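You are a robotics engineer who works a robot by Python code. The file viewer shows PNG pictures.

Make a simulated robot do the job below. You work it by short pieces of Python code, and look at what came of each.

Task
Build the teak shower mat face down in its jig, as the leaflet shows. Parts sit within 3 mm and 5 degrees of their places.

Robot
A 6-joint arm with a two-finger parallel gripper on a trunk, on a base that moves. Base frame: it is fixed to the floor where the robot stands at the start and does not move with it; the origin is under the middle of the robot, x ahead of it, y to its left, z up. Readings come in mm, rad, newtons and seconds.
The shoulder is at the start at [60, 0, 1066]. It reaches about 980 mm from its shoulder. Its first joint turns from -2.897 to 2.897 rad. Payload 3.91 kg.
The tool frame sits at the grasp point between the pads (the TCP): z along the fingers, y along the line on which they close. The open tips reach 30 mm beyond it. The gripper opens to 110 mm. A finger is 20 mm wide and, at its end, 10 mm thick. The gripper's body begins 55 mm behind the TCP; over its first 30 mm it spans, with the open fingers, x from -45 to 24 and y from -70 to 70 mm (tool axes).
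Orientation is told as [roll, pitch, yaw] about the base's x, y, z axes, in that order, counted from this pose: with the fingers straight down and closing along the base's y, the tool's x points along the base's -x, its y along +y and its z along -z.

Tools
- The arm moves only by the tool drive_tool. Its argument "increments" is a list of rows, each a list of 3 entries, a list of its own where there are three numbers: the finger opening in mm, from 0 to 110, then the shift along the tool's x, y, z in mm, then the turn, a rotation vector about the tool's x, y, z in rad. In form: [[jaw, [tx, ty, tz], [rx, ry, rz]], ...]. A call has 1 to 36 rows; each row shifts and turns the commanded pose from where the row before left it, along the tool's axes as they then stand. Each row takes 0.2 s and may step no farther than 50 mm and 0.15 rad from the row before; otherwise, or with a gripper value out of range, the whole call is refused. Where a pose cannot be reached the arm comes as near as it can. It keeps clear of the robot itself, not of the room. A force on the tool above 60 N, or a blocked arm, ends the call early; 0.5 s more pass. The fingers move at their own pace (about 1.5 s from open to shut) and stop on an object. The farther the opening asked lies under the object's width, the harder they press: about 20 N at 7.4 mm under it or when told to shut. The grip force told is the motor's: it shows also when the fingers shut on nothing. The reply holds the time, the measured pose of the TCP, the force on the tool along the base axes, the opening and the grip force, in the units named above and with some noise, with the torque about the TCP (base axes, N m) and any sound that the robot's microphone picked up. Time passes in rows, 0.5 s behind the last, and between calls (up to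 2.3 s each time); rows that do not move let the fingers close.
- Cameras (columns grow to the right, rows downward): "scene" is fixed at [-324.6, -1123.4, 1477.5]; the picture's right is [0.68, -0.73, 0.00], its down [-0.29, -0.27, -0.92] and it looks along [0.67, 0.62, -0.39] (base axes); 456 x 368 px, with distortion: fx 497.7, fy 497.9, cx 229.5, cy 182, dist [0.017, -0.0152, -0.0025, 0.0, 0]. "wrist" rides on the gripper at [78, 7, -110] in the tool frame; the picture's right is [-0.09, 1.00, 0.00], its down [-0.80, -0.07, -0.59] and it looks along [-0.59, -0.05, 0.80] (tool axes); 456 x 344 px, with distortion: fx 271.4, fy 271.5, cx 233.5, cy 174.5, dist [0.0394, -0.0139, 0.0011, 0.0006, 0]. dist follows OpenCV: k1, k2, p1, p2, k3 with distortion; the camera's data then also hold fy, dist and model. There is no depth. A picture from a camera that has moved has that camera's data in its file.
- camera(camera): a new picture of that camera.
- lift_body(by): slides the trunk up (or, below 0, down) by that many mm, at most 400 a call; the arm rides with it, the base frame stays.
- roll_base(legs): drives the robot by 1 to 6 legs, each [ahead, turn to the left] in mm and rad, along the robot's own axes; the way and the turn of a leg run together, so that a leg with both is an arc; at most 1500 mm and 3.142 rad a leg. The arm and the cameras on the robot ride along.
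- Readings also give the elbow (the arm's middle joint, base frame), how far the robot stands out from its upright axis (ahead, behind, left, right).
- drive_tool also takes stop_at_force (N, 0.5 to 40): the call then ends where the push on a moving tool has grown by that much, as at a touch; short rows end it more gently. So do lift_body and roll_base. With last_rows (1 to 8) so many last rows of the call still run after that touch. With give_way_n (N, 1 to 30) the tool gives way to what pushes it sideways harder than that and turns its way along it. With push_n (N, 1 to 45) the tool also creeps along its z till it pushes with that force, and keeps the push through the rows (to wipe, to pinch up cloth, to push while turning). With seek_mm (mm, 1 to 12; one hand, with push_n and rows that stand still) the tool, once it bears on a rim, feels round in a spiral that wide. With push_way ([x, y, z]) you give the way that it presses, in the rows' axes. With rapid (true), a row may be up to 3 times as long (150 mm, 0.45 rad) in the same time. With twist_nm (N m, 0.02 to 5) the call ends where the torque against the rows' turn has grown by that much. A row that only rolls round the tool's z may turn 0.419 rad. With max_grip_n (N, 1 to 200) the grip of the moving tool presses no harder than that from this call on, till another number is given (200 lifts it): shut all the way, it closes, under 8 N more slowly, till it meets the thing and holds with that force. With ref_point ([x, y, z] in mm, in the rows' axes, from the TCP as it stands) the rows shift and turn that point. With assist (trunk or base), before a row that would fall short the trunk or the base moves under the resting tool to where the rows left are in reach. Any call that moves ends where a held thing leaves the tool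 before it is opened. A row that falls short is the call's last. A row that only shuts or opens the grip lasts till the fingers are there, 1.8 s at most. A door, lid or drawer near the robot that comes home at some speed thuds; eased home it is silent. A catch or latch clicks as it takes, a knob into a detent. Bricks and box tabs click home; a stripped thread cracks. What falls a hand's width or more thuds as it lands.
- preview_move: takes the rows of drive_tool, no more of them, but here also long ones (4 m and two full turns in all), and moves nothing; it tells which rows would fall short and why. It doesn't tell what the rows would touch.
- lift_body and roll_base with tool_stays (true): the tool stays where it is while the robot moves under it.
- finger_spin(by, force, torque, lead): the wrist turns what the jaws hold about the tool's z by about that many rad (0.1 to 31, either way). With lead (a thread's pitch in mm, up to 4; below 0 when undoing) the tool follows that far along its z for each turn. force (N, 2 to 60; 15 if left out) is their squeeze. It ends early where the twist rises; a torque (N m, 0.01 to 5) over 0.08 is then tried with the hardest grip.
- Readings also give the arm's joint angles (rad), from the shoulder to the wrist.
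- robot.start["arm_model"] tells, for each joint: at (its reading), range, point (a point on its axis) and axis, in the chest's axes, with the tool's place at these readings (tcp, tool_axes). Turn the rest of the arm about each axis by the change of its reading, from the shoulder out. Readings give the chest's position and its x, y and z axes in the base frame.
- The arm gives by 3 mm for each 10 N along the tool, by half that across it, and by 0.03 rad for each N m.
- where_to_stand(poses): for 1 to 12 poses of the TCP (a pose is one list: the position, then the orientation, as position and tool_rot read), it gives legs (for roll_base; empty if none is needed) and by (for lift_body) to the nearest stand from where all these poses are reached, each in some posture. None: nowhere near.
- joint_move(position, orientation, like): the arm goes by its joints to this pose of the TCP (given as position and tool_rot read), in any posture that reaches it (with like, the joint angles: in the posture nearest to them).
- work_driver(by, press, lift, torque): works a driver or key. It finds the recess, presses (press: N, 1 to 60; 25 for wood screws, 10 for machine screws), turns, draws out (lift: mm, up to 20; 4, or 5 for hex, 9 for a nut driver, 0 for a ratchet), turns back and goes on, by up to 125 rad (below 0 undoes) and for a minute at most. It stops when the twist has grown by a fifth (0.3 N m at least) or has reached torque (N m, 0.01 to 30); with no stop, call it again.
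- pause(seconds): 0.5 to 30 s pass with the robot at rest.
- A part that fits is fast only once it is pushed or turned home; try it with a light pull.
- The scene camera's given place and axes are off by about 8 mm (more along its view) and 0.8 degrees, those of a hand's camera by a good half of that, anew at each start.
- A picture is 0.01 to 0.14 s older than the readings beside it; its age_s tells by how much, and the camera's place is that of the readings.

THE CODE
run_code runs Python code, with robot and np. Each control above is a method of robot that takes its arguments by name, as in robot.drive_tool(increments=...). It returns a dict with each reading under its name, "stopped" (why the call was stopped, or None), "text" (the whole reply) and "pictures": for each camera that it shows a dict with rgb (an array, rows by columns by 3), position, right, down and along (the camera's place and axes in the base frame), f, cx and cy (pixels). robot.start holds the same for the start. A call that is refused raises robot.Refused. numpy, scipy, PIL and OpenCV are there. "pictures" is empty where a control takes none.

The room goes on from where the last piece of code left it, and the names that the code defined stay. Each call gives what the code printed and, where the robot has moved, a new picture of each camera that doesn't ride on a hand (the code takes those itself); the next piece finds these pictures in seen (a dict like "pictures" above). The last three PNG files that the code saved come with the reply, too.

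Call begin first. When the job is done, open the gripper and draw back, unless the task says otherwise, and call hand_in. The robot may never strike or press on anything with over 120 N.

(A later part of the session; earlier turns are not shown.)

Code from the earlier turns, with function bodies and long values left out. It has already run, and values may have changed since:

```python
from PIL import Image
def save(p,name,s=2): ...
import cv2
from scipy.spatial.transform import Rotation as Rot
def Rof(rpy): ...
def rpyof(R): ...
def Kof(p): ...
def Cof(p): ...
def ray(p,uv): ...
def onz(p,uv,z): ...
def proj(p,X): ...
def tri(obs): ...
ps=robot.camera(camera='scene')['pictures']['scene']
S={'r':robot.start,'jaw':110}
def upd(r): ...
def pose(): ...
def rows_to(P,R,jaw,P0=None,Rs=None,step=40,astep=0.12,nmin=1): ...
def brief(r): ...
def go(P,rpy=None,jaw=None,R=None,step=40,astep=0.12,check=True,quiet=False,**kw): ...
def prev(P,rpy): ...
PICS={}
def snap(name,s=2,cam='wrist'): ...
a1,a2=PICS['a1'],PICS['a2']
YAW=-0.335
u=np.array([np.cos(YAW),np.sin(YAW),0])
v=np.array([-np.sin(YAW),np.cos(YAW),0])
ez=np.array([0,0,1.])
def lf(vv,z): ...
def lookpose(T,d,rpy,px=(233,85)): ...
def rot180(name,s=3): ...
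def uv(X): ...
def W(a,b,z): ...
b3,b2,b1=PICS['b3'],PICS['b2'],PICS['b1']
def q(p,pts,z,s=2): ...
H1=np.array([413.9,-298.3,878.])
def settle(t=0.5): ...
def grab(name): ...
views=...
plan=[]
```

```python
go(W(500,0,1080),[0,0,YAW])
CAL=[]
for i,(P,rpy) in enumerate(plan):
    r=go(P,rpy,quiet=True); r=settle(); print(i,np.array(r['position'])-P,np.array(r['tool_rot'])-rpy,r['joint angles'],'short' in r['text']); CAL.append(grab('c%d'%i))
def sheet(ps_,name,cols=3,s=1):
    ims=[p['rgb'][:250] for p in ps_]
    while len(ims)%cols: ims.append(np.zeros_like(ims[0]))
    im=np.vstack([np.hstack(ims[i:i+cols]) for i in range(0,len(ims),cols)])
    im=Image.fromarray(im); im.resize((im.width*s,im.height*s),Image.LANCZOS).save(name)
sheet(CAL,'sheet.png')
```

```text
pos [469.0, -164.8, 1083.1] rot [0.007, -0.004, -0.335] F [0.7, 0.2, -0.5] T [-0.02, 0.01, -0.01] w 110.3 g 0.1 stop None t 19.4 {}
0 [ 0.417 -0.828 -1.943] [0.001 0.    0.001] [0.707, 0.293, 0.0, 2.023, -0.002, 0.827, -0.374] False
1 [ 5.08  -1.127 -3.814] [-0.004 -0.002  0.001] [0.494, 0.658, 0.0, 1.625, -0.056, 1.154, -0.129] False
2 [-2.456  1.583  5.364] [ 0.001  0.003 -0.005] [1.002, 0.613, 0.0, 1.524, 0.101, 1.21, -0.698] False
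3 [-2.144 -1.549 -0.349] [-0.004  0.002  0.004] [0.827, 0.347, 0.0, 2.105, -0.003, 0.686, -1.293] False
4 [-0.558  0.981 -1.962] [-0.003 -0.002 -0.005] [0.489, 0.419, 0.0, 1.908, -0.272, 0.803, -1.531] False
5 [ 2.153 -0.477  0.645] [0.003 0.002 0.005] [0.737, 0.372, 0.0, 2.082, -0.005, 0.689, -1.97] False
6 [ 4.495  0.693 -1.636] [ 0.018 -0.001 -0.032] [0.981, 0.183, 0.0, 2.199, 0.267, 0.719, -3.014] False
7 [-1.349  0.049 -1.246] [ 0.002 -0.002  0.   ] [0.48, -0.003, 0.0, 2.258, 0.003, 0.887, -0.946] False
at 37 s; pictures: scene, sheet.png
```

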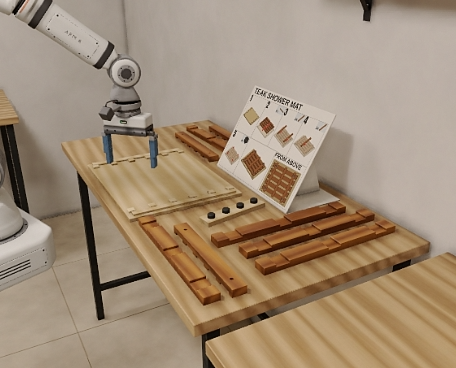

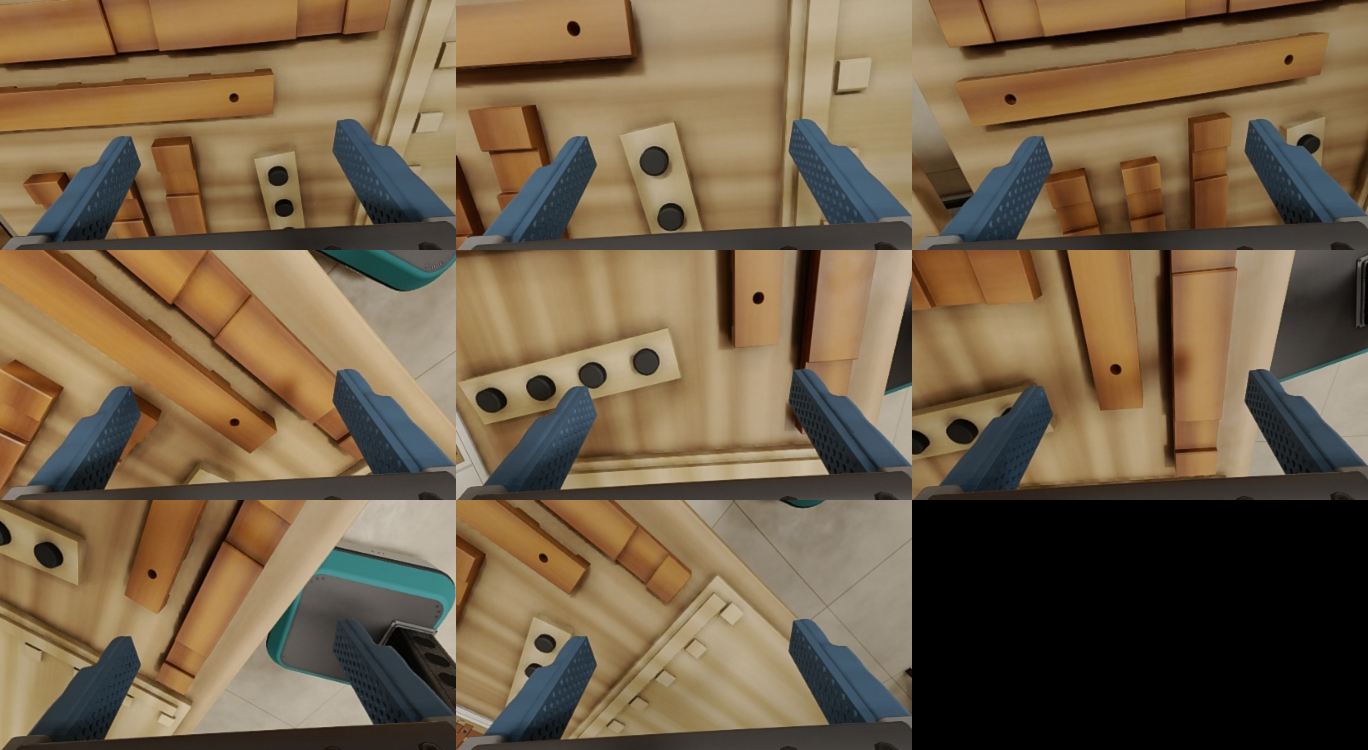

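```python
views=[(0,0,-0.7,250,(300,90)),(0,0.2,-1.57,230,(200,40)),(0,0,-1.57,220,(260,150)),(0,0,-2.4,280,(120,70)),(0,0,-3.0,250,(240,90)),(0.15,0,-1.57,330,(380,50)),(0,0,0,195,(233,100))]
for ro,pi,ya,d,px in views:
    rpy=[ro,pi,YAW+ya]; P=lookpose(H1,d,rpy,px); print(uv(P).round(0)); assert P[2]>940
    r=go(P,rpy,quiet=True); r=settle(); print(np.array(r['position'])-P,np.array(r['tool_rot'])-rpy,r['joint angles'],'short' in r['text']); CAL.append(grab('c%d'%len(CAL)))
sheet(CAL[8:],'sheet.png')
for k in range(4):
    r=go(P,rpy,quiet=True); print('corr',np.array(r['position'])-P,np.array(r['tool_rot'])-rpy)
    r=settle(); print('   ',np.array(r['position'])-P,np.array(r['tool_rot'])-rpy)
```

```text
[ 447. -185.  998.]
[ 0.623  1.324 -0.975] [0.005 0.007 0.003] [0.815, 0.297, 0.0, 2.058, 0.005, 0.792, 0.213] False
[ 511. -208.  983.]
[-1.412 -2.668  3.948] [ 0.    -0.005 -0.004] [0.871, 0.494, 0.0, 1.785, 0.204, 0.972, 0.915] False
[ 471. -108.  955.]
[-0.152  0.81  -0.102] [0.    0.002 0.002] [0.634, 0.354, 0.0, 2.122, 0.003, 0.665, 1.267] False
[ 544. -232. 1019.]
[-0.52   2.3    0.715] [ 0.002 -0.003 -0.001] [0.81, 0.483, 0.0, 1.684, -0.003, 0.972, 1.929] False
[ 492. -140. 1004.]
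[ 2.994 -3.739 -1.58 ] [0.002 0.004 6.285] [0.688, 0.34, 0.0, 1.976, 0.0, 0.822, 2.644] False
[ 317. -151. 1034.]
[-0.83   3.331 -0.616] [-0.003 -0.003 -0.005] [0.967, -0.117, 0.0, 2.457, 0.134, 0.684, 0.843] False
[ 497. -146.  950.]
[-1.078 -2.883 -1.007] [0.    0.004 0.004] [0.698, 0.435, 0.0, 2.004, 0.0, 0.703, -0.365] False
corr [1.422 2.817 1.593] [0.    0.004 0.004]
    [1.322 2.617 1.393] [0.    0.004 0.004]
corr [-0.578  0.417 -0.407] [ 0.006 -0.011 -0.008]
    [-0.778  0.217 -0.207] [ 0.003 -0.01  -0.005]
corr [ 1.022  0.017 -0.707] [0.001 0.005 0.005]
    [ 0.922  0.017 -0.407] [0.001 0.003 0.005]
corr [-0.078 -0.983  1.393] [ 0.     0.002 -0.004]
    [ 0.022 -0.983  1.293] [ 0.     0.002 -0.004]
at 60 s; pictures: scene, sheet.png
```

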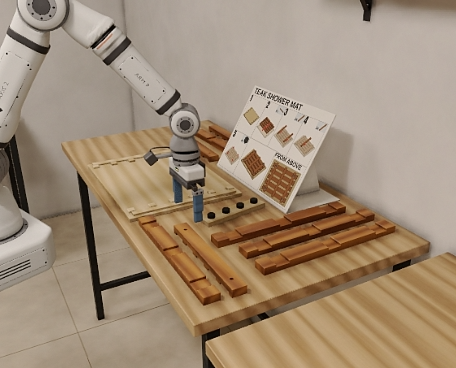

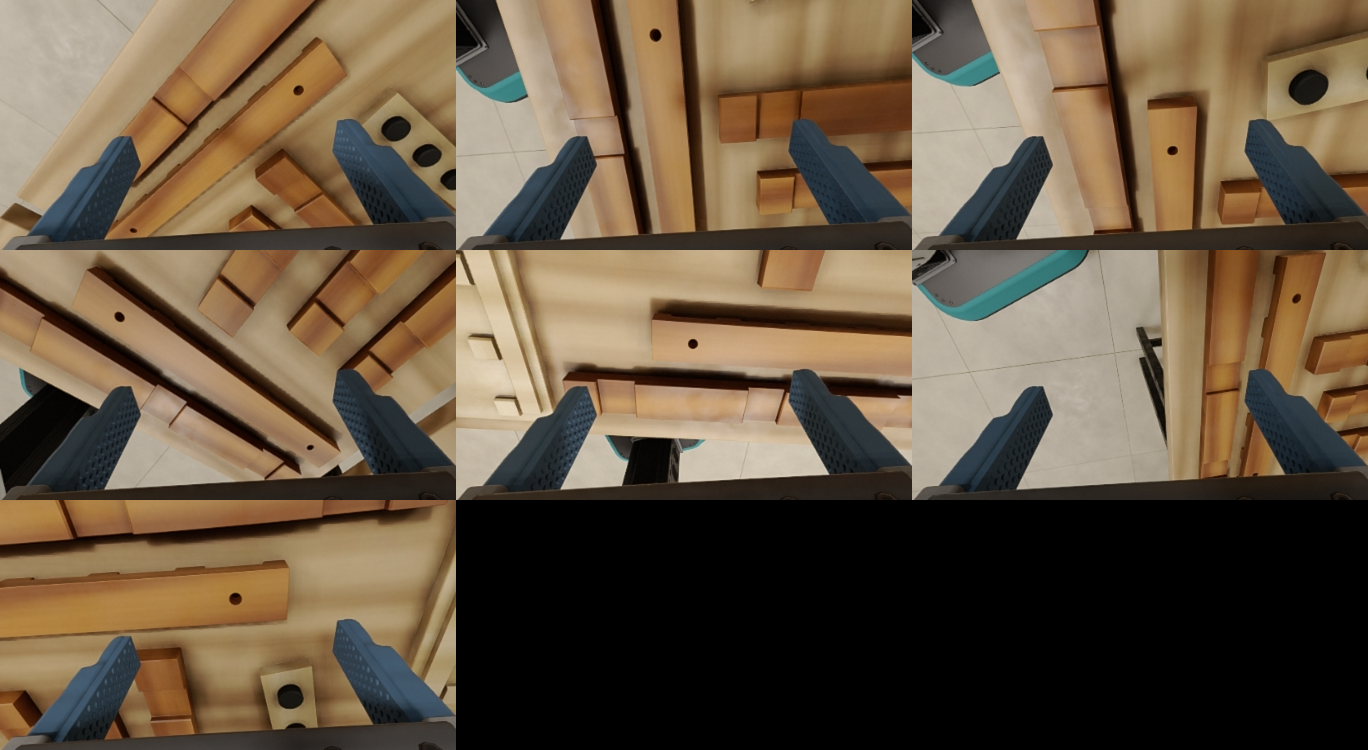

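```python
def step(t=(0,0,0),w=(0,0,0),n=1,**kw):
    return upd(robot.drive_tool(increments=[[S['jaw'],[float(a)/n for a in t],[float(a)/n for a in w]]]*n,**kw))
def show(tag=''):
    r=S['r']; print(tag,uv(np.array(r['position'])).round(1),r['tool_rot'],r['joint angles'],r['t'])
step((0,0,-40)); show()
for k in range(2): step(); show('zero')
for k in range(5): step(w=(0,0,0.002)); show('+yaw')
for k in range(6): step(w=(0,0,-0.002)); show('-yaw')
for k in range(5): step((0.5,0,0)); show('+x')
for k in range(6): step((-0.5,0,0)); show('-x')
for k in range(5): step((0,0.5,0)); show('+y')
for k in range(6): step((0,-0.5,0)); show('-y')
```

```text
[ 498.5 -145.5  991.5] [-0.002, 0.0, -0.339] [0.693, 0.361, 0.0, 1.974, -0.002, 0.805, -0.351] 60.9
zero [ 497.1 -145.   991. ] [0.0, 0.0, -0.339] [0.693, 0.363, 0.0, 1.976, 0.0, 0.803, -0.351] 61.5
zero [ 497.4 -145.1  990.9] [0.0, 0.0, -0.339] [0.693, 0.363, 0.0, 1.974, 0.0, 0.803, -0.353] 61.8
+yaw [ 497.4 -145.1  990.9] [0.0, 0.0, -0.339] [0.693, 0.363, 0.0, 1.974, 0.0, 0.803, -0.353] 62.1
+yaw [ 497.4 -145.1  990.9] [0.0, 0.0, -0.339] [0.693, 0.363, 0.0, 1.974, 0.0, 0.803, -0.353] 62.4
+yaw [ 496.  -145.5  992. ] [0.0, 0.0, -0.339] [0.695, 0.363, 0.0, 1.976, 0.0, 0.803, -0.354] 62.8
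+yaw [ 496.  -145.5  991.7] [0.001, -0.001, -0.349] [0.695, 0.363, 0.0, 1.976, 0.0, 0.803, -0.346] 63.2
+yaw [ 496.1 -145.5  991.7] [-0.001, 0.0, -0.352] [0.695, 0.363, 0.0, 1.976, 0.0, 0.803, -0.346] 63.4
-yaw [ 496.1 -145.5  991.7] [0.0, -0.001, -0.349] [0.695, 0.363, 0.0, 1.976, 0.0, 0.803, -0.346] 63.7
-yaw [ 496.1 -145.5  991.7] [0.0, -0.001, -0.349] [0.695, 0.363, 0.0, 1.976, 0.0, 0.803, -0.346] 64.0
-yaw [ 496.1 -145.5  991.6] [0.0, 0.002, -0.339] [0.695, 0.363, 0.0, 1.974, 0.0, 0.803, -0.354] 64.5
-yaw [ 495.6 -146.9  991.3] [0.0, 0.002, -0.339] [0.698, 0.363, 0.0, 1.974, 0.0, 0.805, -0.356] 65.0
-yaw [ 495.7 -146.9  991.4] [0.0, 0.002, -0.339] [0.698, 0.363, 0.0, 1.974, 0.0, 0.805, -0.356] 65.3
-yaw [ 495.7 -146.9  991.4] [-0.001, 0.002, -0.339] [0.698, 0.363, 0.0, 1.974, 0.0, 0.805, -0.356] 65.6
+x [ 496.3 -145.5  990.6] [0.0, 0.002, -0.339] [0.696, 0.363, 0.0, 1.977, 0.0, 0.801, -0.356] 66.0
+x [ 495.5 -147.2  989.6] [0.0, 0.002, -0.339] [0.698, 0.361, 0.0, 1.981, 0.0, 0.798, -0.358] 66.5
+x [ 495.5 -147.2  989.6] [0.0, 0.002, -0.339] [0.698, 0.361, 0.0, 1.981, 0.0, 0.798, -0.358] 66.8
+x [ 493.3 -145.2  989.8] [0.0, 0.002, -0.339] [0.698, 0.36, 0.0, 1.984, 0.0, 0.798, -0.358] 67.3
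+x [ 492.5 -146.5  990.7] [0.0, 0.002, -0.339] [0.7, 0.358, 0.0, 1.986, 0.0, 0.798, -0.358] 68.0
-x [ 492.5 -146.5  990.7] [0.0, 0.002, -0.339] [0.7, 0.358, 0.0, 1.986, 0.0, 0.798, -0.358] 68.2
-x [ 493.  -146.2  990.9] [-0.001, 0.002, -0.339] [0.696, 0.358, 0.0, 1.986, -0.002, 0.798, -0.356] 68.6
-x [ 494.2 -146.   989.8] [0.0, 0.002, -0.339] [0.696, 0.361, 0.0, 1.981, 0.0, 0.798, -0.356] 69.0
-x [ 494.8 -146.3  990.3] [0.0, 0.002, -0.339] [0.696, 0.363, 0.0, 1.979, 0.0, 0.799, -0.356] 69.7
-x [ 496.6 -146.7  990.9] [-0.001, 0.002, -0.339] [0.695, 0.363, 0.0, 1.974, -0.002, 0.803, -0.353] 70.1
-x [ 496.7 -146.8  990.9] [0.0, 0.002, -0.339] [0.695, 0.363, 0.0, 1.974, 0.0, 0.803, -0.354] 70.4
+y [ 496.7 -146.8  990.9] [0.0, 0.002, -0.339] [0.695, 0.363, 0.0, 1.974, 0.0, 0.803, -0.354] 70.7
+y [ 497.2 -143.8  990.8] [-0.001, 0.002, -0.339] [0.693, 0.361, 0.0, 1.977, -0.002, 0.801, -0.351] 71.2
+y [ 496.2 -144.4  991.8] [-0.001, 0.002, -0.339] [0.693, 0.361, 0.0, 1.976, 0.0, 0.803, -0.351] 71.6
+y [ 496.2 -144.4  991.8] [-0.001, 0.002, -0.339] [0.693, 0.361, 0.0, 1.976, 0.0, 0.803, -0.351] 71.9
+y [ 496.5 -143.1  991.6] [-0.001, 0.002, -0.339] [0.689, 0.361, 0.0, 1.976, -0.002, 0.803, -0.349] 72.4
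-y [ 497.6 -144.8  990.7] [0.0, 0.002, -0.339] [0.693, 0.361, 0.0, 1.976, 0.0, 0.803, -0.351] 72.9
-y [ 495.9 -145.1  990.8] [0.0, 0.002, -0.339] [0.695, 0.361, 0.0, 1.976, 0.0, 0.803, -0.353] 73.4
-y [ 497.3 -146.9  990.6] [0.0, 0.002, -0.339] [0.695, 0.367, 0.0, 1.972, 0.0, 0.803, -0.353] 74.0
-y [ 497.4 -147.   990.6] [0.0, 0.002, -0.339] [0.695, 0.367, 0.0, 1.972, 0.0, 0.805, -0.353] 74.2
-y [ 497.5 -147.1  990.3] [0.0, 0.002, -0.339] [0.696, 0.367, 0.0, 1.972, 0.0, 0.803, -0.356] 74.6
-y [ 497.7 -147.3  991.9] [0.0, 0.002, -0.339] [0.696, 0.365, 0.0, 1.97, 0.0, 0.805, -0.356] 75.0
at 75 s; pictures: scene
```

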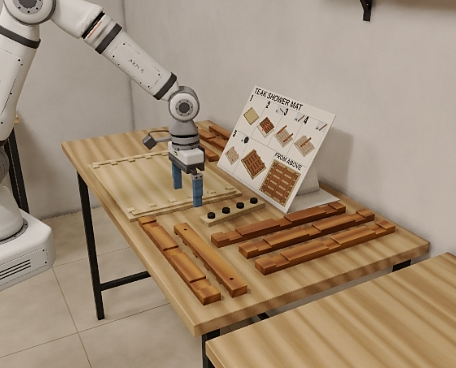

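```python
from scipy.optimize import least_squares
from scipy import ndimage as ndi
def blob(p,uv0,rad=12):
    g=p['rgb'][...,0].astype(float); x,y=int(round(uv0[0])),int(round(uv0[1]))
    if x<rad or y<rad or x>455-rad or y>235: return None
    w=g[y-rad:y+rad+1,x-rad:x+rad+1]; bg=np.median(w)
    m=w<bg*0.68; lab,n=ndi.label(m)
    if n==0: return None
    cs=ndi.center_of_mass(m,lab,range(1,n+1)); k=int(np.argmin([np.hypot(c[0]-rad,c[1]-rad) for c in cs]))
    mm=lab==k+1
    if mm[0].any() or mm[-1].any() or mm[:,0].any() or mm[:,-1].any(): return None
    md=ndi.binary_dilation(mm,iterations=2); ring=ndi.binary_dilation(md,iterations=1)&~md; bg=np.median(w[ring])
    wt=np.clip((bg*0.92-w)/(bg*0.92-bg*0.5),0,1)*md
    c=ndi.center_of_mass(wt); return np.array([c[1]+x-rad,c[0]+y-rad]),wt.sum()
H2=W(484,-398,878)
OBS=[]
for i,p in enumerate(CAL):
    for j,H in enumerate((H1,H2)):
        e=proj(p,H)[0]; b=blob(p,e)
        if b is not None and ((H-p['position'])@p['along'])>0: OBS.append((i,j,b[0])); print(i,j,e.round(1),b[0].round(2),round(b[1]))
for p in CAL[:3]:
    P,R=p['tcp']; print(R.T@(p['position']-P), Rot.from_matrix(R.T@Cof(p)).as_rotvec())
```

```text
0 0 [234.7  98.9] [233.49  97.31] 69
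1 0 [117.5  27. ] [117.2   28.16] 162
2 0 [376.5  59. ] [376.3   59.26] 68
2 1 [92.2 97.3] [97.91 98.76] 96
3 0 [235.  173.2] [234.06 172.03] 63
4 0 [303.1  46.1] [301.85  47.62] 117
5 0 [203.  120.1] [203.28 118.93] 99
6 0 [151.7  75.4] [151.65  73.62] 69
7 0 [88.4 58.4] [86.94 57.58] 64
8 0 [296.5  91.2] [298.04  89.88] 81
8 1 [129.2 231.9] [132.81 230.01] 27
9 0 [197.1  35.5] [199.08  34.66] 123
10 0 [260.9 151.8] [260.1  150.12] 80
11 0 [120.3  69.4] [119.06  66.43] 84
11 1 [311.7 200.8] [309.79 197.05] 30
12 0 [235.7  95.2] [236.49  93.42] 80
13 0 [383.5  50.2] [384.16  48.11] 63
14 0 [234.8  99. ] [235.04  98.4 ] 123
[  77.559    6.435 -111.494] [-0.479 -0.528  1.596]
[  77.414    5.594 -112.972] [-0.48  -0.526  1.598]
[  76.108    6.978 -111.103] [-0.481 -0.524  1.594]
at 75 s; pictures: none, as the robot has not moved
```

```python
r=robot.camera(camera='wrist'); print(r.keys())
for k in range(3):
    r=settle(); p=robot.camera(camera='wrist')['pictures']['wrist']; P,R=pose(); print(P,p['position'],R.T@(p['position']-P),p['right'],p['along'])
D=np.array([p['tcp'][1].T@(p['position']-p['tcp'][0]) for p in CAL]); print(D.mean(0),D.std(0))
Dr=np.array([Rot.from_matrix(p['tcp'][1].T@Cof(p)).as_rotvec() for p in CAL]); print(Dr.mean(0),Dr.std(0)*1000)
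def orth(M):
    U,_,Vt=np.linalg.svd(M); return U@Vt
def corrected(p,x,mode):
    q_=dict(p)
    if mode=='cam': C=orth(Cof(p)); o=np.array(p['position'],float)
    else: C=p['tcp'][1]@Rot.from_rotvec(Dr.mean(0)).as_matrix(); o=p['tcp'][0]+p['tcp'][1]@D.mean(0)
    q_['position']=o+C@x[:3]; C=C@Rot.from_rotvec(x[3:6]).as_matrix()
    q_['right'],q_['down'],q_['along']=C.T; return q_
for mode in ('cam','tcp'):
    def res(x):
        return np.concatenate([proj(corrected(CAL[i],x,mode),x[6+3*j:9+3*j])[0]-m for i,j,m in OBS])
    s=least_squares(res,np.r_[np.zeros(6),H1,H2],x_scale=np.r_[1,1,1,.005,.005,.005,np.ones(6)])
    cov=np.linalg.inv(s.jac.T@s.jac)*np.sum(s.fun**2)/(len(s.fun)-12)
    print(mode,s.x[:3],s.x[3:6]*1000,uv(s.x[6:9]),uv(s.x[9:]),'rms',np.sqrt(np.mean(s.fun**2)),'sd',np.sqrt(np.diag(cov))); print(s.fun.reshape(-1,2).T.round(1))
```

```text
dict_keys(['stopped', 'text', 'taken', 'pictures'])
[ 421.7 -302.7  992. ] [ 351.7 -270.1 1101.8] [  77.077    7.467 -109.646] [ 0.416  0.909 -0.004] [ 0.541 -0.251 -0.803]
[ 421.7 -302.7  991.9] [ 351.7 -270.1 1101.7] [  77.077    7.467 -109.646] [ 0.416  0.909 -0.004] [ 0.541 -0.251 -0.803]
[ 421.7 -302.7  991.9] [ 351.7 -270.1 1101.7] [  77.077    7.467 -109.646] [ 0.416  0.909 -0.004] [ 0.541 -0.251 -0.803]
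[  77.895    7.18  -110.44 ] [0.859 1.203 1.167]
[-0.481 -0.527  1.596] [1.355 1.497 1.332]
cam [-0.095 -4.043  5.576] [-6.159  1.718 -2.328] [ 489.479 -145.401  872.073] [ 486.54  -392.382  873.185] rms 0.6428539137985431 sd [0.831 1.251 2.192 0.006 0.003 0.002 0.177 0.178 1.701 0.571 0.881 2.569]
[[ 1.3  0.7 -0.4  0.1  0.4  0.9 -1.3  0.   0.4 -0.8 -0.2 -1.4  1.3  0.3  0.1 -1.2 -0.3  0. ]
 [ 0.6  0.3 -0.2  0.   0.6 -1.1  0.2 -0.3 -0.9  0.3 -0.1  0.   0.4  0.2 -0.  -0.3  0.3 -0.1]]
tcp [ 0.378 -4.914  5.931] [-6.674 -0.294 -3.405] [ 488.395 -145.288  871.081] [ 484.705 -392.738  871.913] rms 0.7920614721496275 sd [1.03  1.54  2.734 0.007 0.004 0.003 0.22  0.22  2.125 0.708 1.093 3.209]
[[ 0.2 -2.5 -0.  -0.   0.2 -0.7 -0.3  0.6  0.1  0.1 -0.2  0.2 -0.7  1.3 -0.2 -0.5  0.   2.7]
 [ 0.4  0.5  0.3  0.5 -0.8  0.5 -0.8 -0.4 -0.1  0.2 -0.5 -1.1 -0.6  0.6  0.2  1.1 -0.  -0.1]]
at 77 s; pictures: scene
```

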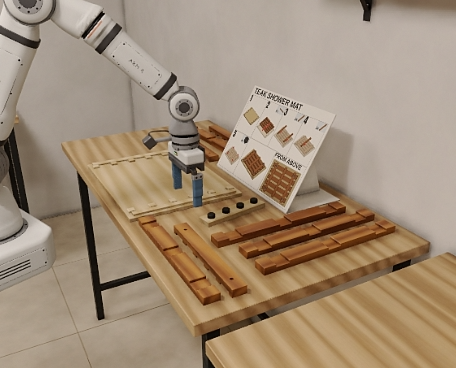

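```python
AM=robot.start['arm_model']
def fk(q):
    T=np.eye(4)
    for qi,a,pt,ax in zip(q,AM['at'],AM['point'],AM['axis']):
        ax=np.array(ax,float)
        if np.linalg.norm(ax)<.5: continue
        Rj=Rot.from_rotvec(ax/np.linalg.norm(ax)*(qi-a)).as_matrix(); Tj=np.eye(4);Tj[:3,:3]=Rj;Tj[:3,3]=np.array(pt)-Rj@pt; T=T@Tj
    return T[:3,:3]@np.array(AM['tcp'])+T[:3,3],T[:3,:3]@np.array(AM['tool_axes']).T
LOG=[]
rng=np.random.default_rng(0)
for k in range(12):
    step(rng.uniform(-3,3,3)); r=settle(); p=grab('t'); P,R=pose(); f,Rf=fk(r['joint angles'])
    b=blob(p,proj(p,H1)[0])[0]
    camtcp=p['position']-R@D.mean(0)
    LOG.append((P,np.array(r['chest position']),f,camtcp,b,p,r))
    print(P,'chest',r['chest position'],'P-fk',(P-f).round(1),'cam-fk',(camtcp-f).round(1),'hole(cam)',onz(p,b,878).round(2))
```

```text
[ 419.8 -304.5  994.4] chest [1.5, 0.3, 1064.7] P-fk [  -0.5   -1.  1065.2] cam-fk [  -0.3   -1.3 1064.5] hole(cam) [ 412.48 -297.91  878.  ]
[ 423.4 -302.7  993.4] chest [1.5, 0.3, 1064.7] P-fk [   0.3    0.7 1065.8] cam-fk [   0.9   -0.7 1066. ] hole(cam) [ 413.93 -297.9   878.  ]
[ 423.2 -301.4  992.6] chest [1.5, 0.3, 1064.7] P-fk [  -0.2   -0.8 1065.8] cam-fk [  -0.2   -1.  1064.5] hole(cam) [ 412.82 -297.12  878.  ]
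[ 421.  -298.3  995. ] chest [1.5, 0.3, 1064.7] P-fk [  -0.2    0.5 1066. ] cam-fk [   0.5    0.3 1065. ] hole(cam) [ 413.38 -297.19  878.  ]
[ 418.6 -301.   993.2] chest [1.5, 0.3, 1064.7] P-fk [   1.3   -0.  1066.3] cam-fk [   1.6   -0.1 1065.7] hole(cam) [ 414.56 -297.36  878.  ]
[ 421.1 -299.   991.9] chest [1.5, 0.3, 1064.7] P-fk [   0.    -0.3 1065.7] cam-fk [   1.1   -1.1 1065.2] hole(cam) [ 413.99 -298.12  878.  ]
[ 421.7 -299.7  995.6] chest [1.5, 0.3, 1064.7] P-fk [  -0.4   -0.2 1065.4] cam-fk [  -0.3   -0.7 1064.7] hole(cam) [ 412.86 -297.83  878.  ]
[ 424. -300.  995.] chest [1.5, 0.3, 1064.7] P-fk [  -0.8    0.5 1064.5] cam-fk [   1.    -1.1 1064.1] hole(cam) [ 413.99 -297.97  878.  ]
[ 424.  -300.5  992.3] chest [1.5, 0.3, 1064.7] P-fk [   0.6    0.1 1065.5] cam-fk [   0.3   -0.5 1063.5] hole(cam) [ 412.51 -297.23  878.  ]
[ 420.8 -299.1  991.5] chest [1.5, 0.3, 1064.7] P-fk [  -1.1   -0.9 1065.7] cam-fk [   0.2   -1.2 1065. ] hole(cam) [ 413.14 -297.73  878.  ]
[ 420.8 -299.3  992.4] chest [1.5, 0.3, 1064.7] P-fk [   0.4   -1.2 1063.9] cam-fk [  -0.6   -1.1 1063.7] hole(cam) [ 412.44 -297.73  878.  ]
[ 420.2 -296.9  994. ] chest [1.5, 0.3, 1064.7] P-fk [   0.8    0.4 1065. ] cam-fk [   0.7   -0.6 1065.8] hole(cam) [ 414.48 -297.84  878.  ]
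at 89 s; pictures: scene
```

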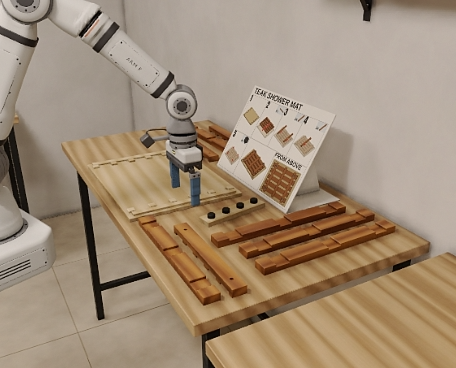

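```python
Cm=Rot.from_rotvec(Dr.mean(0)).as_matrix(); Dm=D.mean(0)
def withpose(p,o,C):
    q_=dict(p); q_['position']=o; q_['right'],q_['down'],q_['along']=C.T; return q_
E={}
for P,ch,f,camtcp,b,p,r in LOG:
    R=Rof(r['tool_rot']); f,Rf=fk(r['joint angles']); f=f+[0,0,1065.3]
    for n,(o,C) in dict(cam=(p['position'],Cof(p)),tcp=(P+R@Dm,R@Cm),fk=(f+Rf@Dm,Rf@Cm),tcpRf=(P+Rf@Dm,Rf@Cm),tcpRc=(P+R@Dm,Cof(p)),fkRc=(f+Rf@Dm,Cof(p))).items():
        E.setdefault(n,[]).append(onz(withpose(p,o,C),b,878))
    print(r['tool_rot'],rpyof(Rf).round(4)*1000,rpyof(orth(Cof(p))@Cm.T)*1000)
for n in E: print(n,np.mean(E[n],0),np.std(E[n],0))
```

```text
[0.0, 0.002, -0.339] [  -0.2   -0.4 -340. ] [   1.519    0.735 -341.722]
[0.0, 0.002, -0.339] [   0.1    0.6 -342. ] [   1.706    0.372 -342.234]
[0.0, 0.002, -0.339] [   0.1    0.6 -340. ] [   2.797   -0.406 -341.49 ]
[-0.001, 0.002, -0.339] [   0.1    0.6 -342. ] [  -1.039   -1.552 -341.805]
[0.0, 0.002, -0.339] [   0.1    0.6 -342. ] [   1.438   -2.36  -341.951]
[0.0, 0.002, -0.339] [   0.1    0.6 -340. ] [   0.524   -0.006 -341.127]
[0.0, 0.002, -0.339] [  -0.2   -0.4 -340. ] [  -0.025   -0.509 -341.384]
[0.0, 0.002, -0.339] [  -0.2   -0.4 -342. ] [   1.967   -0.671 -341.255]
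[0.0, 0.002, -0.339] [   0.1    0.6 -342. ] [   0.426   -0.019 -341.239]
[0.0, 0.002, -0.339] [  -0.2   -0.4 -340. ] [   0.578    0.894 -340.098]
[0.0, 0.002, -0.339] [  -0.6   -1.3 -340. ] [   0.86     0.58  -339.461]
[0.0, 0.002, -0.339] [  -0.2   -0.4 -340. ] [   1.192   -1.543 -340.282]
cam [ 413.381 -297.661  878.   ] [0.749 0.327 0.   ]
tcp [ 412.587 -297.054  878.   ] [0.566 0.465 0.   ]
fk [ 412.75  -296.909  878.   ] [0.352 0.221 0.   ]
tcpRf [ 412.805 -297.109  878.   ] [0.559 0.506 0.   ]
tcpRc [ 413.153 -297.16   878.   ] [0.691 0.44  0.   ]
fkRc [ 412.908 -296.737  878.   ] [0.204 0.326 0.   ]
at 89 s; pictures: none, as the robot has not moved
```

```python
JQ=[[0.707,0.293,0.0,2.023,-0.002,0.827,-0.374],[0.494,0.658,0.0,1.625,-0.056,1.154,-0.129],[1.002,0.613,0.0,1.524,0.101,1.21,-0.698],[0.827,0.347,0.0,2.105,-0.003,0.686,-1.293],[0.489,0.419,0.0,1.908,-0.272,0.803,-1.531],[0.737,0.372,0.0,2.082,-0.005,0.689,-1.97],[0.981,0.183,0.0,2.199,0.267,0.719,-3.014],[0.48,-0.003,0.0,2.258,0.003,0.887,-0.946],
[0.815,0.297,0.0,2.058,0.005,0.792,0.213],[0.871,0.494,0.0,1.785,0.204,0.972,0.915],[0.634,0.354,0.0,2.122,0.003,0.665,1.267],[0.81,0.483,0.0,1.684,-0.003,0.972,1.929],[0.688,0.34,0.0,1.976,0.0,0.822,2.644],[0.967,-0.117,0.0,2.457,0.134,0.684,0.843],[0.698,0.435,0.0,2.004,0.0,0.703,-0.365]]
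QS=np.pi/1800
def dq(q): return np.round(np.array(q)/QS)*QS
print(np.abs(dq(JQ)-JQ).max())
for p,q_ in zip(CAL,JQ):
    p['q']=q_; f,Rf=fk(dq(q_)); P,R=p['tcp']; C=orth(Cof(p)); Rc=C@Cm.T
    print((P-f).round(1),(p['position']-Rf@Dm-f).round(1),(Rot.from_matrix(R@Rf.T).as_rotvec()*1000).round(1),(Rot.from_matrix(Rc@Rf.T).as_rotvec()*1000).round(1))
def campose(p,x,w=(1,0,0)):
    f,Rf=fk(dq(p['q'])); f=f+[0,0,1065.5]; P,R=p['tcp']; C=orth(Cof(p)); Rc=C@Cm.T
    o=w[0]*(f+Rf@Dm)+w[1]*(P+R@Dm)+w[2]*p['position']; Rm=orth(w[0]*Rf+w[1]*R+w[2]*Rc)
    C=Rm@Cm; return withpose(p,o+C@x[:3],C@Rot.from_rotvec(x[3:6]).as_matrix())
for w in ((1,0,0),(.6,.2,.2),(.34,.33,.33)):
    def res(x): return np.concatenate([proj(campose(CAL[i],x,w),x[6+3*j:9+3*j])[0]-m for i,j,m in OBS])
    s=least_squares(res,np.r_[np.zeros(6),H1,H2],x_scale=np.r_[1,1,1,.005,.005,.005,np.ones(6)])
    print(w,s.x[:3],s.x[3:6]*1000,uv(s.x[6:9]),uv(s.x[9:]),'rms',np.sqrt(np.mean(s.fun**2))); print(s.fun.reshape(-1,2).T.round(1))
```

```text
0.0004995400732134558
[  -0.8   -0.5 1064.6] [  -0.9   -1.3 1065.5] [ 0.7 -2.7 -1.8] [-0.5 -1.3 -2.2]
[   0.1    1.2 1064. ] [   0.6   -0.8 1066.2] [ 0.3 -0.9  1.1] [ 1.   0.3 -0. ]
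[  -1.     0.5 1064.5] [   0.7   -0.6 1065. ] [ 2.2  0.3 -1.2] [3.4 0.9 2.1]
[  -0.6   -0.  1066.1] [   0.1   -0.9 1064.7] [-0.5  0.5  0.3] [ 0.1  1.2 -0.6]
[  -0.7   -0.  1065. ] [   1.3   -0.6 1065.1] [-1.4 -1.3 -0.1] [ 0.  -1.7 -1.1]
[   0.3    1.2 1065.3] [  -0.    -0.1 1066. ] [ 0.3 -0.2  2. ] [-0.1  0.4  0.2]
[   0.1    0.8 1065. ] [   0.5   -0.8 1065.5] [-1.   1.6 -2.5] [ 0.6  0.1 -1.1]
[  -0.9   -0.9 1064.3] [   0.3   -1.2 1065.4] [0.2 0.2 1.2] [-1.6 -0.3  1.3]
[  -0.4    0.1 1064.8] [   1.5    0.4 1065. ] [ 2.1 -1.7 -0.3] [ 1.   0.2 -0.9]
[  -0.9   -0.3 1065.5] [   1.1   -0.2 1063.7] [-0.7  0.   1.1] [ 0.8 -1.2 -0.2]
[   0.2   -0.8 1065.7] [  -0.1    0.3 1065.3] [0.1 0.4 0.4] [-0.3 -0.9  0.7]
[   0.     1.1 1065.1] [   0.9    0.8 1063.8] [0.2 0.9 0.5] [-0.9  1.6  0.7]
[   0.9   -0.9 1066.1] [   0.4   -1.6 1064.4] [-0.6 -1.  -1.4] [ 0.2 -0.  -0.5]
[   0.4    0.1 1064.9] [   1.    -0.  1065.3] [-0.3  0.9 -0.7] [ 0.  -0.3  1.7]
[  -0.4   -1.5 1064.6] [   0.8   -0.4 1064.7] [1.2 3.6 2.4] [1.5 0.4 1.2]
(1, 0, 0) [ 0.343 -2.626  5.877] [ 1.66   0.346 -3.82 ] [ 488.694 -145.23   872.068] [ 486.057 -393.476  872.201] rms 0.3227087870616302
[[-0.4  0.2  0.1 -0.   0.1 -0.7 -0.4  0.3 -0.3  0.4  0.2 -0.4  0.2  0.1  0.1  0.1  0.   0.4]
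 [ 0.5  0.1 -0.3 -0.1 -0.4 -0.   0.6  0.1 -0.6  0.  -0.  -0.3  0.2  0.3  0.1 -0.2  0.5 -0.5]]
(0.6, 0.2, 0.2) [ 0.269 -3.382  5.908] [-1.465  0.464 -3.447] [ 488.79  -145.277  871.817] [ 485.886 -393.09   872.27 ] rms 0.2960352290003498
[[ 0.  -0.2  0.  -0.   0.2 -0.4 -0.6  0.3 -0.1  0.1  0.  -0.5  0.2  0.4  0.  -0.3 -0.   0.8]
 [ 0.5  0.3 -0.2  0.  -0.3 -0.1  0.2 -0.1 -0.6  0.1 -0.1 -0.4  0.1  0.3  0.1  0.1  0.3 -0.4]]
(0.34, 0.33, 0.33) [ 0.222 -3.868  5.914] [-3.508  0.54  -3.204] [ 488.853 -145.306  871.666] [ 485.774 -392.845  872.326] rms 0.3486987387098281
[[ 0.4 -0.5 -0.1  0.   0.2 -0.1 -0.7  0.3  0.  -0.1 -0.1 -0.5  0.3  0.6 -0.  -0.5 -0.1  1. ]
 [ 0.5  0.3 -0.1  0.1 -0.2 -0.2 -0.  -0.2 -0.5  0.2 -0.2 -0.4 -0.   0.4  0.1  0.2  0.3 -0.3]]
at 89 s; pictures: none, as the robot has not moved
```

```python
WF=(.6,.2,.2)
def res(x): return np.concatenate([proj(campose(CAL[i],x,WF),x[6+3*j:9+3*j])[0]-m for i,j,m in OBS])
s=least_squares(res,np.r_[np.zeros(6),H1,H2],x_scale=np.r_[1,1,1,.005,.005,.005,np.ones(6)]); XC=s.x[:6].copy()
CH={'p':np.array([0,0,1065.2]),'R':np.eye(3)}
def fkw(r):
    f,Rf=fk(dq(r['joint angles'])); return CH['R']@f+CH['p'],CH['R']@Rf
def fpose(r=None):
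    r=r or S['r']; f,Rf=fkw(r); return 0.7*f+0.3*np.array(r['position']),orth(0.75*Rf+0.25*Rof(r['tool_rot']))
def fix(p,x=None):
    x=XC if x is None else x
    r=p['r']; f,Rf=fkw(r); P=np.array(r['position']); R=Rof(r['tool_rot']); raw=p['raw']; Rc=orth(Cof(raw))@Cm.T; w=WF
    o=w[0]*(f+Rf@Dm)+w[1]*(P+R@Dm)+w[2]*raw['position']; C=orth(w[0]*Rf+w[1]*R+w[2]*Rc)@Cm
    return withpose(p,o+C@x[:3],C@Rot.from_rotvec(x[3:6]).as_matrix())
def look(name,pause=0.5):
    r=settle(pause); raw=dict(robot.camera(camera='wrist')['pictures']['wrist']); p=dict(raw); p['raw']=raw; p['r']=r; p['tcp']=fpose(r)
    p=fix(p); PICS[name]=p; return p
def ortho(p,z,ur,vr,s=3):
    # image: right = -v ... rows: far (u large) at top
    us=np.arange(ur[1],ur[0],-1/s); vs=np.arange(vr[1],vr[0],-1/s)
    VV,UU=np.meshgrid(vs,us); X=UU[...,None]*u+VV[...,None]*v+z*ez
    Xc=(X-p['position'])@Cof(p); xn=Xc[...,0]/Xc[...,2]; yn=Xc[...,1]/Xc[...,2]; k1,k2,p1,p2,k3=p['dist']; r2=xn**2+yn**2; f=1+k1*r2+k2*r2**2
    xd=xn*f+2*p1*xn*yn+p2*(r2+2*xn**2); yd=yn*f+p1*(r2+2*yn**2)+2*p2*xn*yn
    mx=(xd*p['f']+p['cx']).astype('f4'); my=(yd*p['fy']+p['cy']).astype('f4'); mx[(r2>1.6)|(Xc[...,2]<0)]=-9
    return cv2.remap(p['rgb'],mx,my,cv2.INTER_CUBIC)
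go(W(520,-60,1030),[0,0,YAW])
J=[]
for nm,T,ya,d in (('j0',W(470,25,865),0,210),('j1',W(640,25,865),0,230),('j2',W(640,425,865),0,230),('j3',W(470,425,865),0,210)):
    rpy=[0,0,YAW+ya]; P=lookpose(T,d,rpy,(233,100)); print(uv(P).round(0)); assert P[2]>940
    go(P,rpy,quiet=True); p=look(nm); J.append(p); print('short' in S['r']['text'])
sheet(J,'sheet.png',2,2)
```

```text
pos [467.8, -227.8, 1029.5] rot [-0.002, -0.003, -0.333] F [0.1, -1.2, -0.2] T [0.02, 0.01, -0.01] w 110.3 g 0.0 stop None t 90.4 {}
[473.  25. 951.]
False
[636.  26. 970.]
False
[636. 426. 970.]
False
[473. 425. 951.]
False
at 99 s; pictures: scene, sheet.png
```

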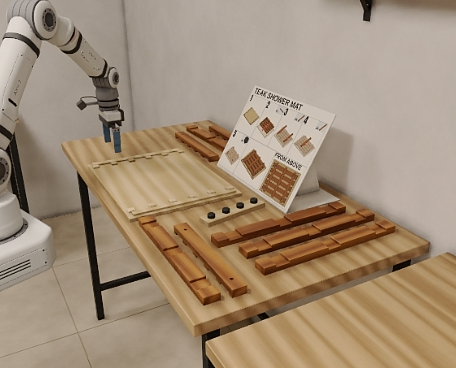

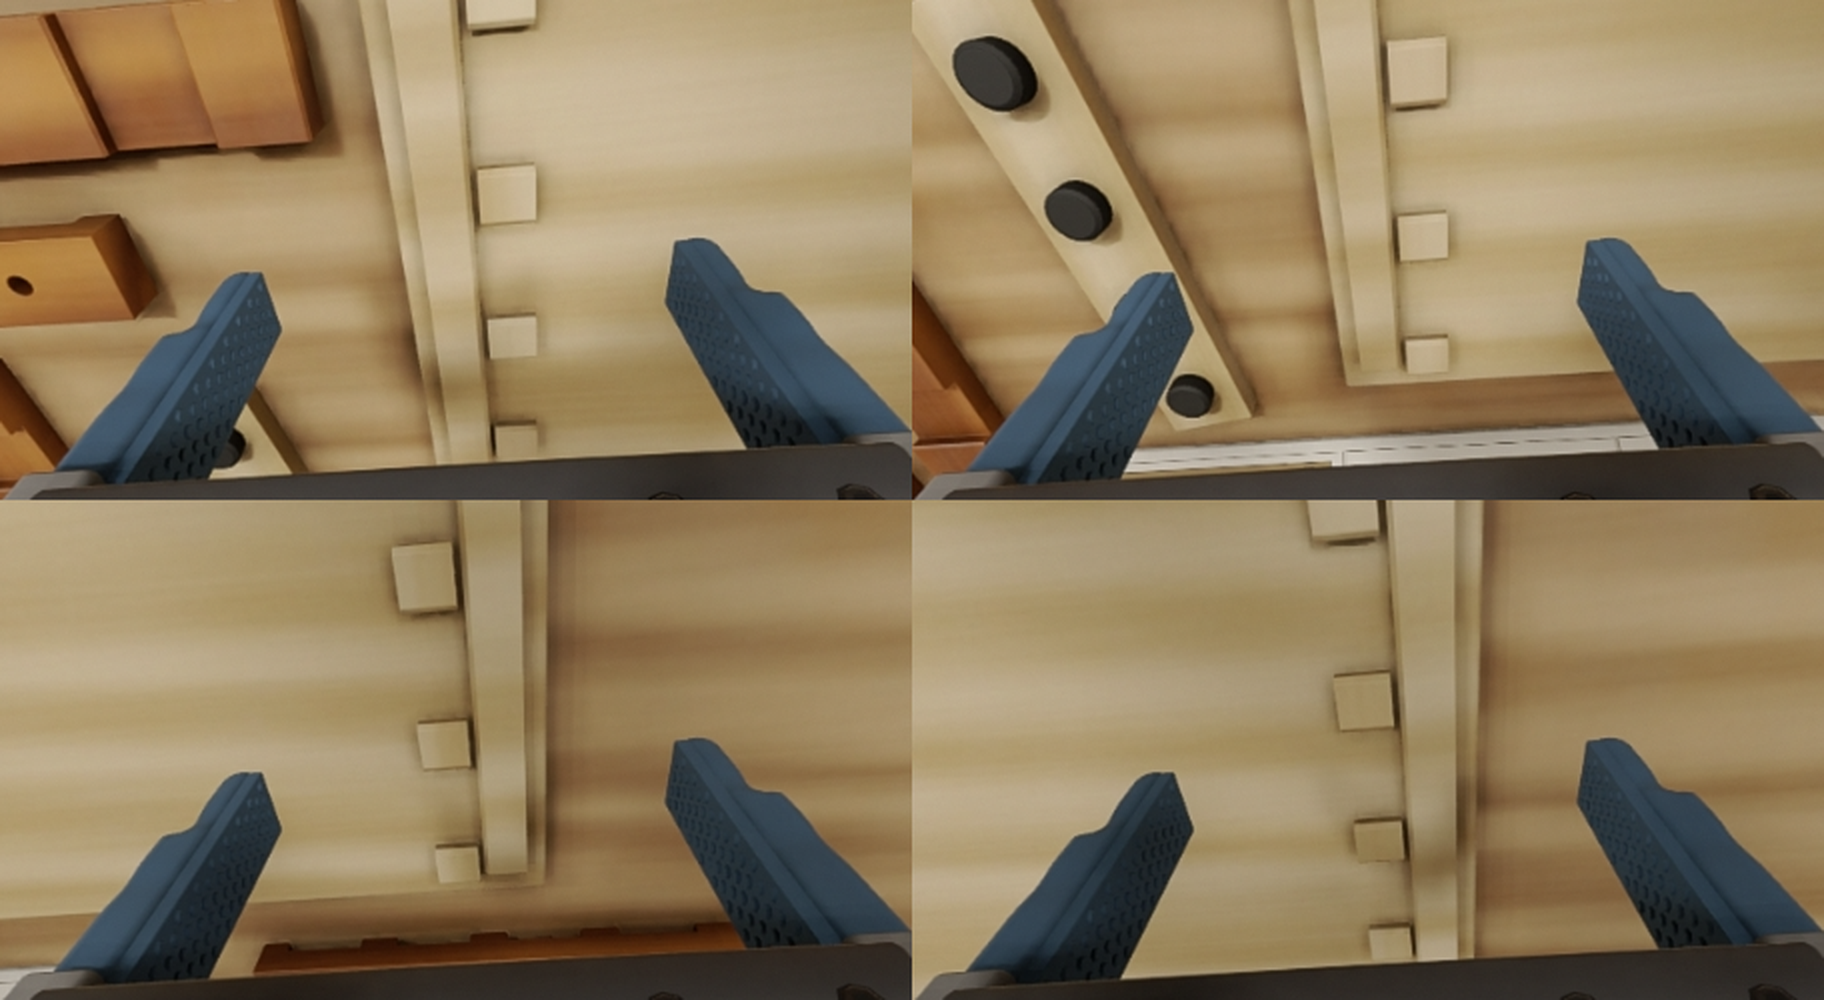

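```python
for nm,T,ya,d in (('j4',W(480,425,865),1.571,250),('j5',W(630,425,865),1.571,250),('j6',W(630,25,865),-1.571,250),('j7',W(480,25,865),-1.571,250)):
    rpy=[0,0,YAW+ya]; P=lookpose(T,d,rpy,(233,85)); print(uv(P).round(0)); assert P[2]>940
    if nm=='j6': go(W(560,225,1020),[0,0,YAW],quiet=True)
    go(P,rpy,quiet=True); p=look(nm); J.append(p); print('short' in S['r']['text'])
sheet(J[4:],'sheet.png',2,2)
def grid(im,ur,vr,s,d=20):
    im=im.copy()
    for a in range(int(np.ceil(ur[0]/d))*d,int(ur[1]),d):
        y=int(round((ur[1]-a)*s)); cv2.line(im,(0,y),(8,y),(255,0,0),1); cv2.putText(im,str(a),(10,y+4),0,0.35,(255,0,0),1)
    for a in range(int(np.ceil(vr[0]/d))*d,int(vr[1]),d):
        x=int(round((vr[1]-a)*s)); cv2.line(im,(x,0),(x,8),(255,0,0),1); cv2.putText(im,str(a),(x-10,20),0,0.35,(255,0,0),1)
    return im
ur=(360,760)
ims=[grid(ortho(PICS[n],864,ur,vr,2.5),ur,vr,2.5) for n,vr in (('j3',(395,465)),('j4',(395,465)),('j5',(395,465)),('j2',(395,465)),('j0',(-15,55)),('j7',(-15,55)),('j6',(-15,55)),('j1',(-15,55)))]
Image.fromarray(np.hstack(ims)).save('o.png')
```

```text
[480. 425. 992.]
False
[630. 425. 992.]
False
[630.  25. 992.]
False
[480.  25. 992.]
False
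at 113 s; pictures: scene, sheet.png, o.png
```

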